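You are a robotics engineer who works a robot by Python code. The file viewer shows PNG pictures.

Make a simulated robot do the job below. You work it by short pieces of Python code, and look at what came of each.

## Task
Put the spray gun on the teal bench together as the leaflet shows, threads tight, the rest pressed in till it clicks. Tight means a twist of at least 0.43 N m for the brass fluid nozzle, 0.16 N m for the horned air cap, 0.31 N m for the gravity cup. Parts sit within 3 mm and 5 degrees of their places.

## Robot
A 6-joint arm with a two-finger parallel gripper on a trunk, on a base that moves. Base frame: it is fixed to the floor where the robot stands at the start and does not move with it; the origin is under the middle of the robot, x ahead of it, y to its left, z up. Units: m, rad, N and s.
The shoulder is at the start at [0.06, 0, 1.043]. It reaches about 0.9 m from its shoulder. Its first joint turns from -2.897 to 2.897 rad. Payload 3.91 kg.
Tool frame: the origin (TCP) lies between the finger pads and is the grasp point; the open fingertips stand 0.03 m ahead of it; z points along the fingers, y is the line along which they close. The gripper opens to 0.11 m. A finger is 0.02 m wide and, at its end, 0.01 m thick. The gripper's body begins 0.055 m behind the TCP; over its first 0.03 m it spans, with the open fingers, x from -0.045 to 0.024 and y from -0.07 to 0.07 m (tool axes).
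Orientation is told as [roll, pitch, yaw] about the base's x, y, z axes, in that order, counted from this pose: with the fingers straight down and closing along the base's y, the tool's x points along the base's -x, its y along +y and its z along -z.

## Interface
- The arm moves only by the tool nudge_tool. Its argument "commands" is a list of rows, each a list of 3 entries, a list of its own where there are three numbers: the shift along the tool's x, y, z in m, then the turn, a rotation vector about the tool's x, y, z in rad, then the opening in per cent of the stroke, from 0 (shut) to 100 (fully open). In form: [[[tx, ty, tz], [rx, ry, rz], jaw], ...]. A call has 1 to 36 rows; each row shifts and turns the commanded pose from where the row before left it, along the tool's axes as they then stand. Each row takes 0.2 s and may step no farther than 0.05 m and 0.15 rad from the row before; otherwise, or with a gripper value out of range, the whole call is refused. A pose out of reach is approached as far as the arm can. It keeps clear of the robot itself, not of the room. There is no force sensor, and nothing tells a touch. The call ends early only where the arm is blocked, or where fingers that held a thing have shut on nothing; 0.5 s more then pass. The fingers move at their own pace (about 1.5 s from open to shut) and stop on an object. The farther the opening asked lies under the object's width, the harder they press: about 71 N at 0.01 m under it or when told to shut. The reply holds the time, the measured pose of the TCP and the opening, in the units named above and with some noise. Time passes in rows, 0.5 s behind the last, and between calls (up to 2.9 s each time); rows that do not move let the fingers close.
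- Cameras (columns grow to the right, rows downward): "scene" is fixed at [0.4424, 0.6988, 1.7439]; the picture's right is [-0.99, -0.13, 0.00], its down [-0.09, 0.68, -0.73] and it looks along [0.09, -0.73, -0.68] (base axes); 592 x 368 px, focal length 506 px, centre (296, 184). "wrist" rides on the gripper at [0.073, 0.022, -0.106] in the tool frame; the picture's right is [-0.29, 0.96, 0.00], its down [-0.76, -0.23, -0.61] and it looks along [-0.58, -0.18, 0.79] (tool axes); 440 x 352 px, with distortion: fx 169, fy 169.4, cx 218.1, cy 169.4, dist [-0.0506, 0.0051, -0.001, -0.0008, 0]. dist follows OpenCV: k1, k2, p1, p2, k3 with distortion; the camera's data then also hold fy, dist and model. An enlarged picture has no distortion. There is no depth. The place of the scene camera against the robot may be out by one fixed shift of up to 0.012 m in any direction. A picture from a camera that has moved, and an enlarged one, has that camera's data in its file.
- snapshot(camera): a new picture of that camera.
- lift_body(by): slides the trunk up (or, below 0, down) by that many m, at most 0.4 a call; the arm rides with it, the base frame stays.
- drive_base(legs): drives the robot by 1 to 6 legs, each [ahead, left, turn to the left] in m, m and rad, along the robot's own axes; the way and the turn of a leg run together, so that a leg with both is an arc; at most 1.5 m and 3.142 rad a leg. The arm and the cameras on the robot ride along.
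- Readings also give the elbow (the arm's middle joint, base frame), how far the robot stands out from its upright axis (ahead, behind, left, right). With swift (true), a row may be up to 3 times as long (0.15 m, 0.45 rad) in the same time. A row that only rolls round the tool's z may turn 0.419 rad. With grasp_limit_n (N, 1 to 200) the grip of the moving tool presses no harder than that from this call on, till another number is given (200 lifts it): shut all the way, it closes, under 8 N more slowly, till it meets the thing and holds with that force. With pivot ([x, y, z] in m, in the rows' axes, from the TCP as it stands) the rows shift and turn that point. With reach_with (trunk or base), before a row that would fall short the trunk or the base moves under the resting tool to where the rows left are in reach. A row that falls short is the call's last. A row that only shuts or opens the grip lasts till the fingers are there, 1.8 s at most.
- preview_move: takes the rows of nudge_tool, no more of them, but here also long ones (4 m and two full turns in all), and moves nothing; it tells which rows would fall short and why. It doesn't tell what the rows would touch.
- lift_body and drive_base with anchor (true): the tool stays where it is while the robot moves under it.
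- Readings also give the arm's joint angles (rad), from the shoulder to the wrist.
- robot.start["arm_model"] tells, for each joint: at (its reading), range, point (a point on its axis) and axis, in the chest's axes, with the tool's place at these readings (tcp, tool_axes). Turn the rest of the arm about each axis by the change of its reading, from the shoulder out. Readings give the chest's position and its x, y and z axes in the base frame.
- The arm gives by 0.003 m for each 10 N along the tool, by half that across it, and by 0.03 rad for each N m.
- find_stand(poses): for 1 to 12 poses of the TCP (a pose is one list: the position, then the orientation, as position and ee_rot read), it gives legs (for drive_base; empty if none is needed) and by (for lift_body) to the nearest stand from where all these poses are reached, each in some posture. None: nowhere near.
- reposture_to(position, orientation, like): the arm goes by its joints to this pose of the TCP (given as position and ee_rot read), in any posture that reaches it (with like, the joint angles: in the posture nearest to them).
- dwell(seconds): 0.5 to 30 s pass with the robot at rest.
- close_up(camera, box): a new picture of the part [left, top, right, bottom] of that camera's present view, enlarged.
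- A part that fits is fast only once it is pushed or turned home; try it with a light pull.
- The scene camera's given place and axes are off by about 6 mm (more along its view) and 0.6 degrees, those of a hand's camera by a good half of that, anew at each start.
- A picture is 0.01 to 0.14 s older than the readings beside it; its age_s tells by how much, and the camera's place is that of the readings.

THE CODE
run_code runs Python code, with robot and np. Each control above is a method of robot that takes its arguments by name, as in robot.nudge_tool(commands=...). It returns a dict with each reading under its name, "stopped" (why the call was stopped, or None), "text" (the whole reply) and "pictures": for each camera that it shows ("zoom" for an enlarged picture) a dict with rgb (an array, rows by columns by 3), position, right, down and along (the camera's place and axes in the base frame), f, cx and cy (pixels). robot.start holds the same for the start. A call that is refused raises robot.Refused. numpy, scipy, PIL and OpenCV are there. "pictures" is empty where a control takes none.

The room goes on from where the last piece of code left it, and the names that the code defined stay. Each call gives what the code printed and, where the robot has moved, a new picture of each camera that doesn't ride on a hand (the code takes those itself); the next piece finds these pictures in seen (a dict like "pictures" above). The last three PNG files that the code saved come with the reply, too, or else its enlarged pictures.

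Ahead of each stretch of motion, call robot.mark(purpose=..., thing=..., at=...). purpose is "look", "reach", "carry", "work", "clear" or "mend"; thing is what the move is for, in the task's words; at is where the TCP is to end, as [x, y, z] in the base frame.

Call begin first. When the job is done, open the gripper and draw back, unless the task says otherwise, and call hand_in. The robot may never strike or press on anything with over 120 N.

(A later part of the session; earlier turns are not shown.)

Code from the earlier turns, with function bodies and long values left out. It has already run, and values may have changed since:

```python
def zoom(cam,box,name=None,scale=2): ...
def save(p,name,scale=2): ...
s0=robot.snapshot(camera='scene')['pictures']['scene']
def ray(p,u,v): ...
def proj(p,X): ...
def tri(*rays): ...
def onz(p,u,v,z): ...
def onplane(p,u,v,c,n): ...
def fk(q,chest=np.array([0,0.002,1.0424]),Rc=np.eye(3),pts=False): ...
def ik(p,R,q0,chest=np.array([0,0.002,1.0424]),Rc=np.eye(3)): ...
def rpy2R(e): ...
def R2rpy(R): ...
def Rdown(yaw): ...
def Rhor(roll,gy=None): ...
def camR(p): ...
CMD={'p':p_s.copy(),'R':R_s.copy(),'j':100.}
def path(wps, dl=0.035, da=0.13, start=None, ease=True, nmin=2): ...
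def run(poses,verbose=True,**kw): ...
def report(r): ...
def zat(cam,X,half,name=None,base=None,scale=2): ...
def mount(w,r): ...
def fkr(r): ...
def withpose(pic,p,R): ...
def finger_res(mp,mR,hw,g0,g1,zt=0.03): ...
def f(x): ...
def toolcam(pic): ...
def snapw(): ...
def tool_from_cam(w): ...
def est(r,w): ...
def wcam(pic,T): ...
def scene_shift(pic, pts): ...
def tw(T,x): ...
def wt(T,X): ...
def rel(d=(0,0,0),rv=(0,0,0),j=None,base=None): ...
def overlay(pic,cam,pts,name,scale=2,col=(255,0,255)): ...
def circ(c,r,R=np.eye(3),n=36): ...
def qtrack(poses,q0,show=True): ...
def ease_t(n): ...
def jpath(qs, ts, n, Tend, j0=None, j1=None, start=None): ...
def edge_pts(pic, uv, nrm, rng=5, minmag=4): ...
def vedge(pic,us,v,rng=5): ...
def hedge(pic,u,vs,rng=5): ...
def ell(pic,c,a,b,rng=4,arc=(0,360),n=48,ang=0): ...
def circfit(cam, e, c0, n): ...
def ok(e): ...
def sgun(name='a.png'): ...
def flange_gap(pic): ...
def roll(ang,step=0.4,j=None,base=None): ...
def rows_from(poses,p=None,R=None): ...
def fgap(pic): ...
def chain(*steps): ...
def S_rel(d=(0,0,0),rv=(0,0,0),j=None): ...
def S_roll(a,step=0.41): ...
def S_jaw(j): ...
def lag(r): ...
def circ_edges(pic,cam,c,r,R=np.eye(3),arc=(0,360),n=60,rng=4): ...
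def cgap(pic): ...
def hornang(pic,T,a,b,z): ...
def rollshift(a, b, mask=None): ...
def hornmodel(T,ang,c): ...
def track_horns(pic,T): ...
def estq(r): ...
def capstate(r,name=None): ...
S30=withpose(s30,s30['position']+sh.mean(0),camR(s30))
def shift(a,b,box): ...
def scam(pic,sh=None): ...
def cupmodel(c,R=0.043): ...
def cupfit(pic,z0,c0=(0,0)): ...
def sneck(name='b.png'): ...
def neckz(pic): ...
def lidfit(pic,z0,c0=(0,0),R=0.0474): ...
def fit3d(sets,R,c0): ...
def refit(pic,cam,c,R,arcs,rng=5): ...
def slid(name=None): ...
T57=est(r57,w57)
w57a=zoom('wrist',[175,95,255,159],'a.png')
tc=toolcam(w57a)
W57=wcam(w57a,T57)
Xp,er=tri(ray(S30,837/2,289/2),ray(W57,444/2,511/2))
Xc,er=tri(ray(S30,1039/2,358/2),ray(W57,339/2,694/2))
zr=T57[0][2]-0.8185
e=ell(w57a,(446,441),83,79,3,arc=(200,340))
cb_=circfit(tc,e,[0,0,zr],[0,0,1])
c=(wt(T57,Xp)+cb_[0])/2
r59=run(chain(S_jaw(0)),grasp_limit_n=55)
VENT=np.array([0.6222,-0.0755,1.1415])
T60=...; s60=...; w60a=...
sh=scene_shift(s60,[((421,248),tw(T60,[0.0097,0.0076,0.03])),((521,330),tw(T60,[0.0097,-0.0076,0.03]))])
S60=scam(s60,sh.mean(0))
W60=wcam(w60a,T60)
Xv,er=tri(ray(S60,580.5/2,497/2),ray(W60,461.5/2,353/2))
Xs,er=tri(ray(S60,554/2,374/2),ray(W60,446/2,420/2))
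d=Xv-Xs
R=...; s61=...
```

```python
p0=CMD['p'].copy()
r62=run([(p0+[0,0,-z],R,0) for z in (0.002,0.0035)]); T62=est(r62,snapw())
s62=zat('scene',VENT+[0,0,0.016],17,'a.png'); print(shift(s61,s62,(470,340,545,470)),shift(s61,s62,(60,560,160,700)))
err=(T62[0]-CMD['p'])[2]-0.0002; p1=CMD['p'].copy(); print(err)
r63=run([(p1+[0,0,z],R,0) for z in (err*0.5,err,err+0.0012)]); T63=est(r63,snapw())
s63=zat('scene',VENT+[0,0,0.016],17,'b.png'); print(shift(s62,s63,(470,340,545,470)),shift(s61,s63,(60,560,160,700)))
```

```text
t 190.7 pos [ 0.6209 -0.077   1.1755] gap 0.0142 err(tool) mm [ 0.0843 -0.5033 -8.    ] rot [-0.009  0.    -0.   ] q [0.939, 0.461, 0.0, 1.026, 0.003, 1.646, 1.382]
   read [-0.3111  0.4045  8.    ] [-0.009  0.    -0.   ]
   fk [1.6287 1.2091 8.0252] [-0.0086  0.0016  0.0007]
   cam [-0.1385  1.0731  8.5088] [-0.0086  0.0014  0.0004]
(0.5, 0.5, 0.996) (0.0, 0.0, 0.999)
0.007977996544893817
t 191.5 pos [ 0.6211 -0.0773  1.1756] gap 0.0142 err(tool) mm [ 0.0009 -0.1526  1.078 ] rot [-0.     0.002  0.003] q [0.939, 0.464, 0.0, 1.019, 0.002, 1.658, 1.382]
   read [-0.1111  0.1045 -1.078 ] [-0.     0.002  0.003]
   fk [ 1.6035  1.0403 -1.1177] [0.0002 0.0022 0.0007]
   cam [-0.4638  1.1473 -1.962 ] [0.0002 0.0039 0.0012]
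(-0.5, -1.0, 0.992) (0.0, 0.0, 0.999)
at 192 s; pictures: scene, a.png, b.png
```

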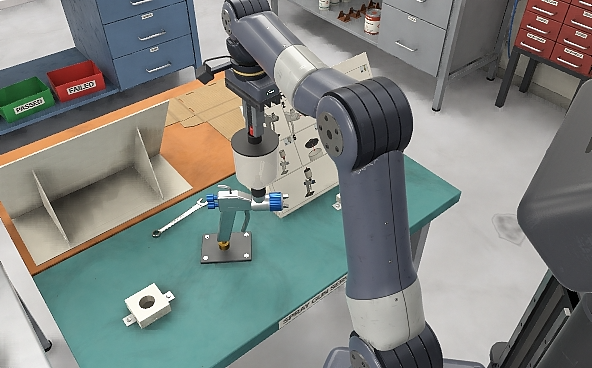

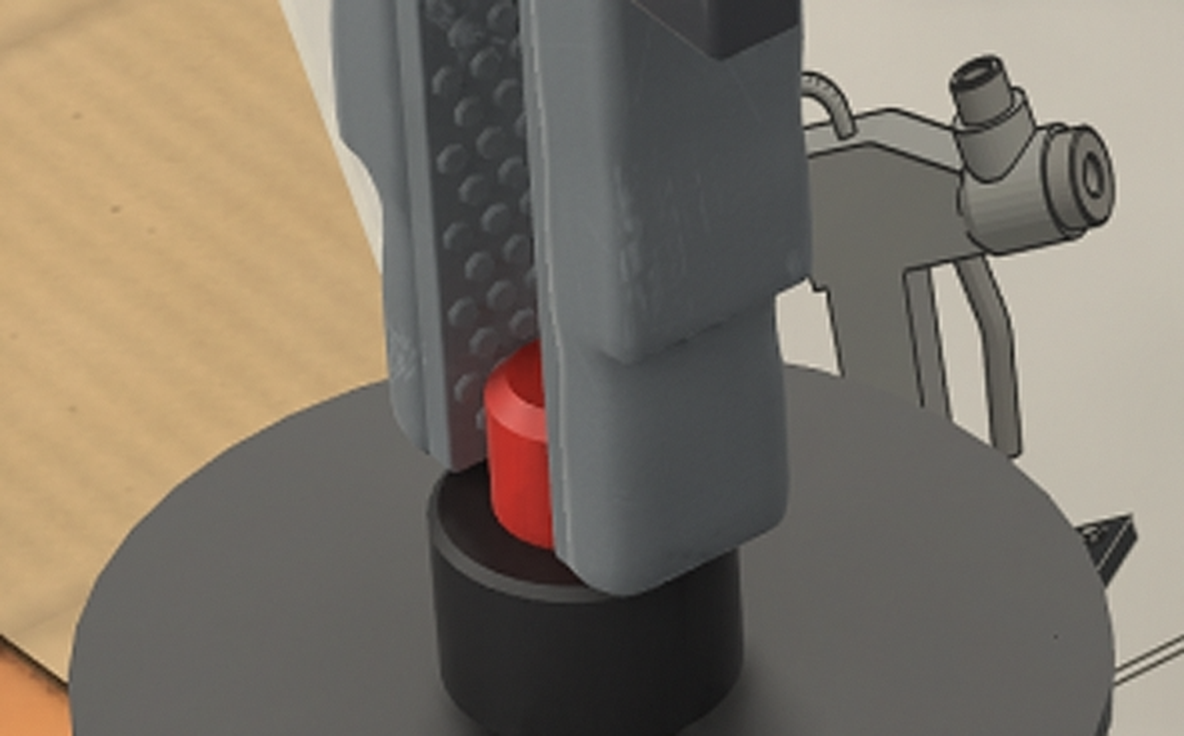

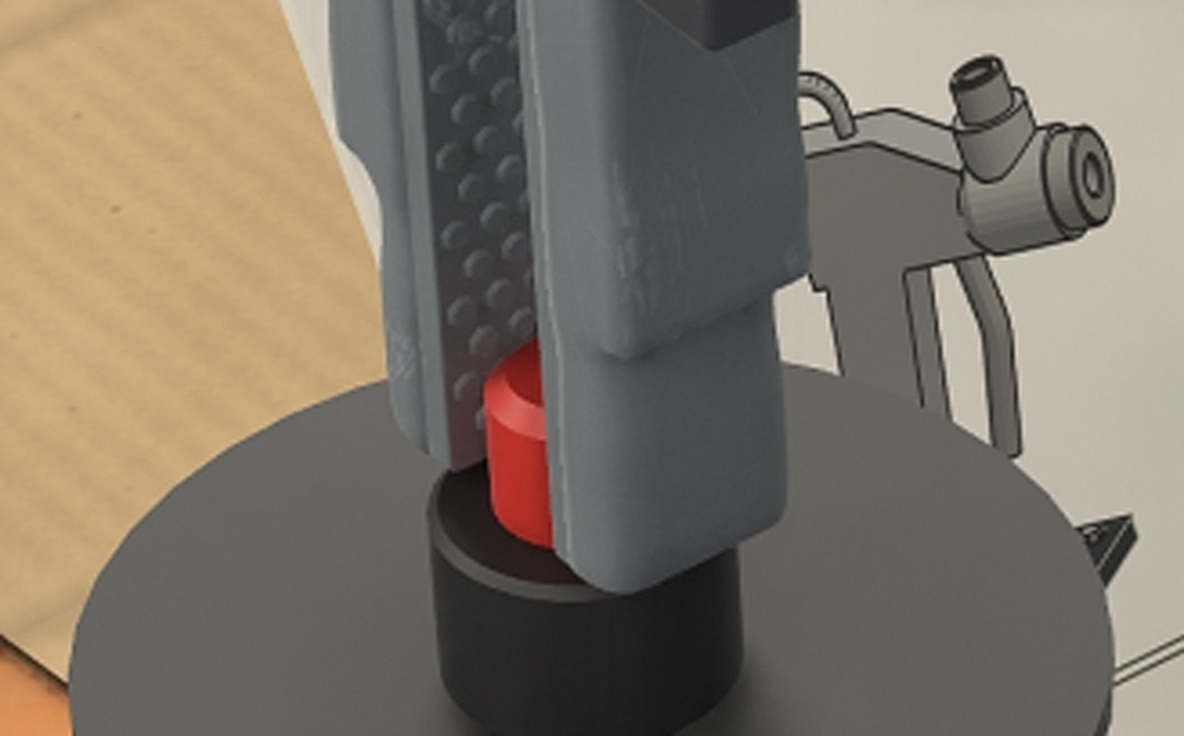

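```python
p0=CMD['p'].copy(); pe=p0+[-0.13,0.03,0.075]
robot.mark(purpose='clear',thing='red vent plug',at=pe.tolist())
pl=chain(S_jaw(28),lambda b:path([(p0+[0,0,0.035],R,55),(p0+[-0.04,0.01,0.062],R,80),(pe,R,100)],dl=0.03,start=b))
print(robot.preview_move(commands=rows_from(pl))['text'])
r64=run(pl)
zf=zoom('scene',[170,115,330,272],'a.png')
zf2=zat('scene',VENT+[0,0,0.016],17,'b.png')
zf3=zoom('scene',[232,165,305,218],'c.png')
sE=robot.snapshot(camera='scene')['pictures']['scene']
for nm,bx in {'leaflet':(480,130,720,300),'spanner':(300,395,410,480),'plate':(400,460,510,530)}.items(): print(nm,shift(s0,sE,bx))
```

```text
every row is in reach
t 194.2 pos [ 0.4921 -0.0458  1.2503] gap 0.1078 err(tool) mm [ 1.7803 -0.4419  1.378 ] rot [-0.002  0.002  0.003] q [1.169, 0.215, 0.0, 1.114, 0.002, 1.812, 1.154]
leaflet (0.0, 0.0, 0.564)
spanner (0.0, 0.0, 0.993)
plate (0.0, 0.0, 0.998)
at 194 s; pictures: scene, a.png, b.png, c.png
```

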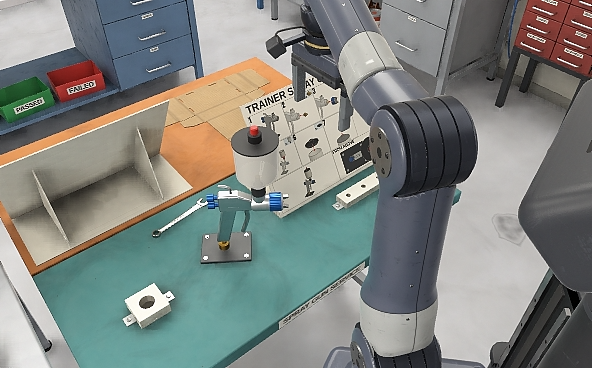

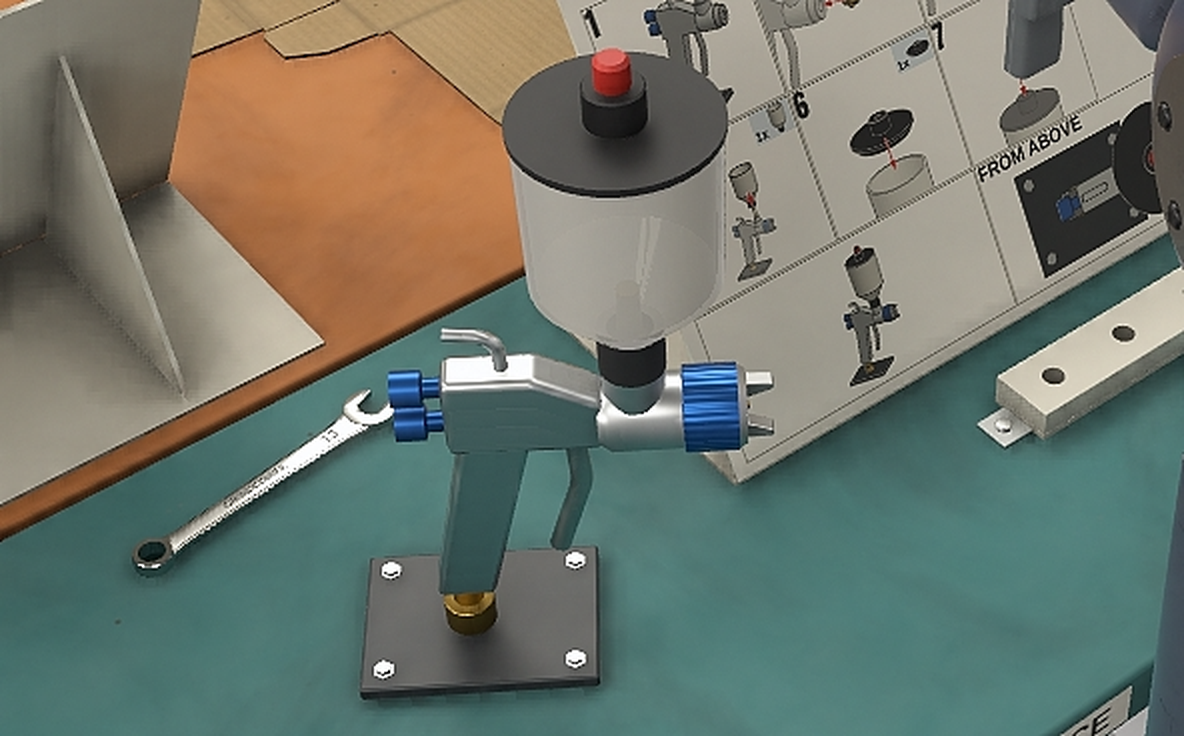

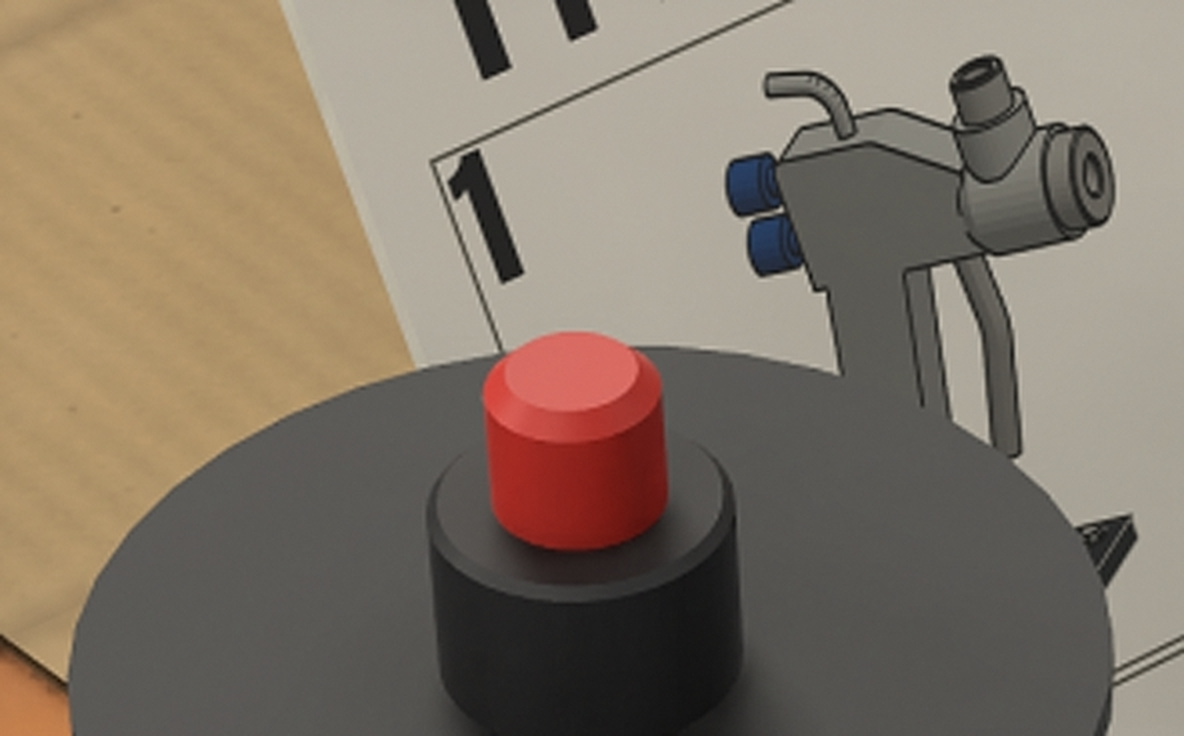

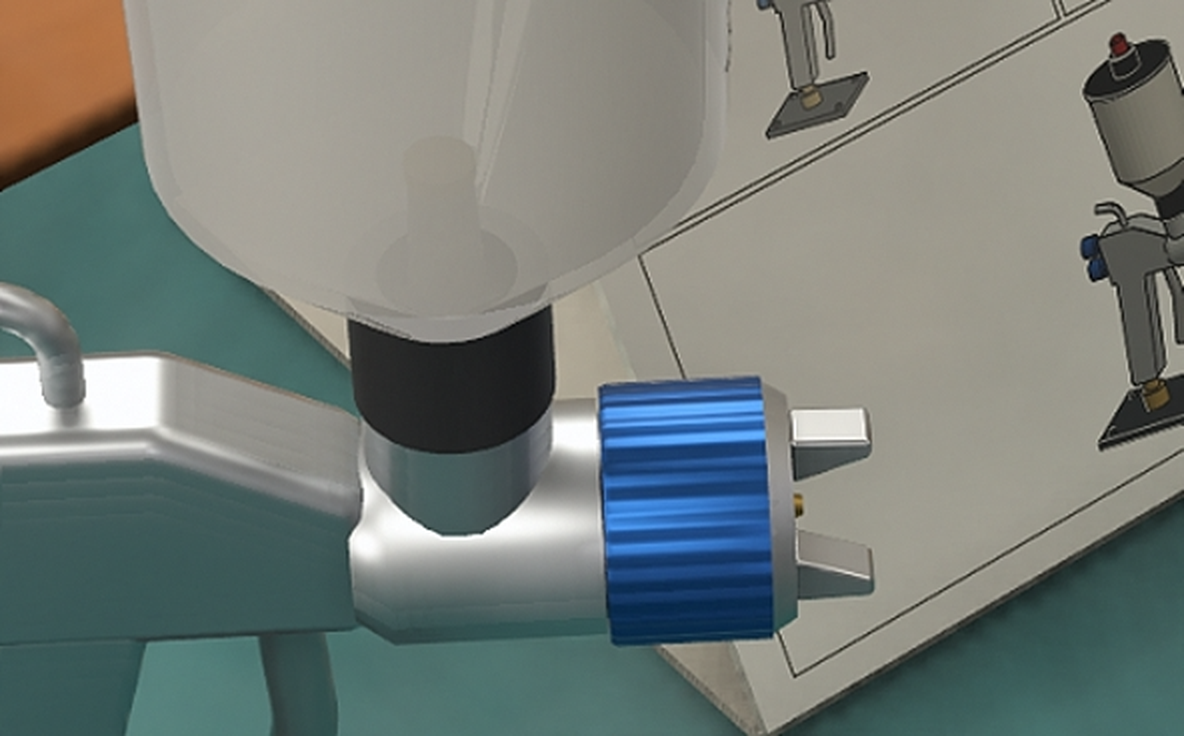

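Request:
hand_in()

```text
Handed in.
```

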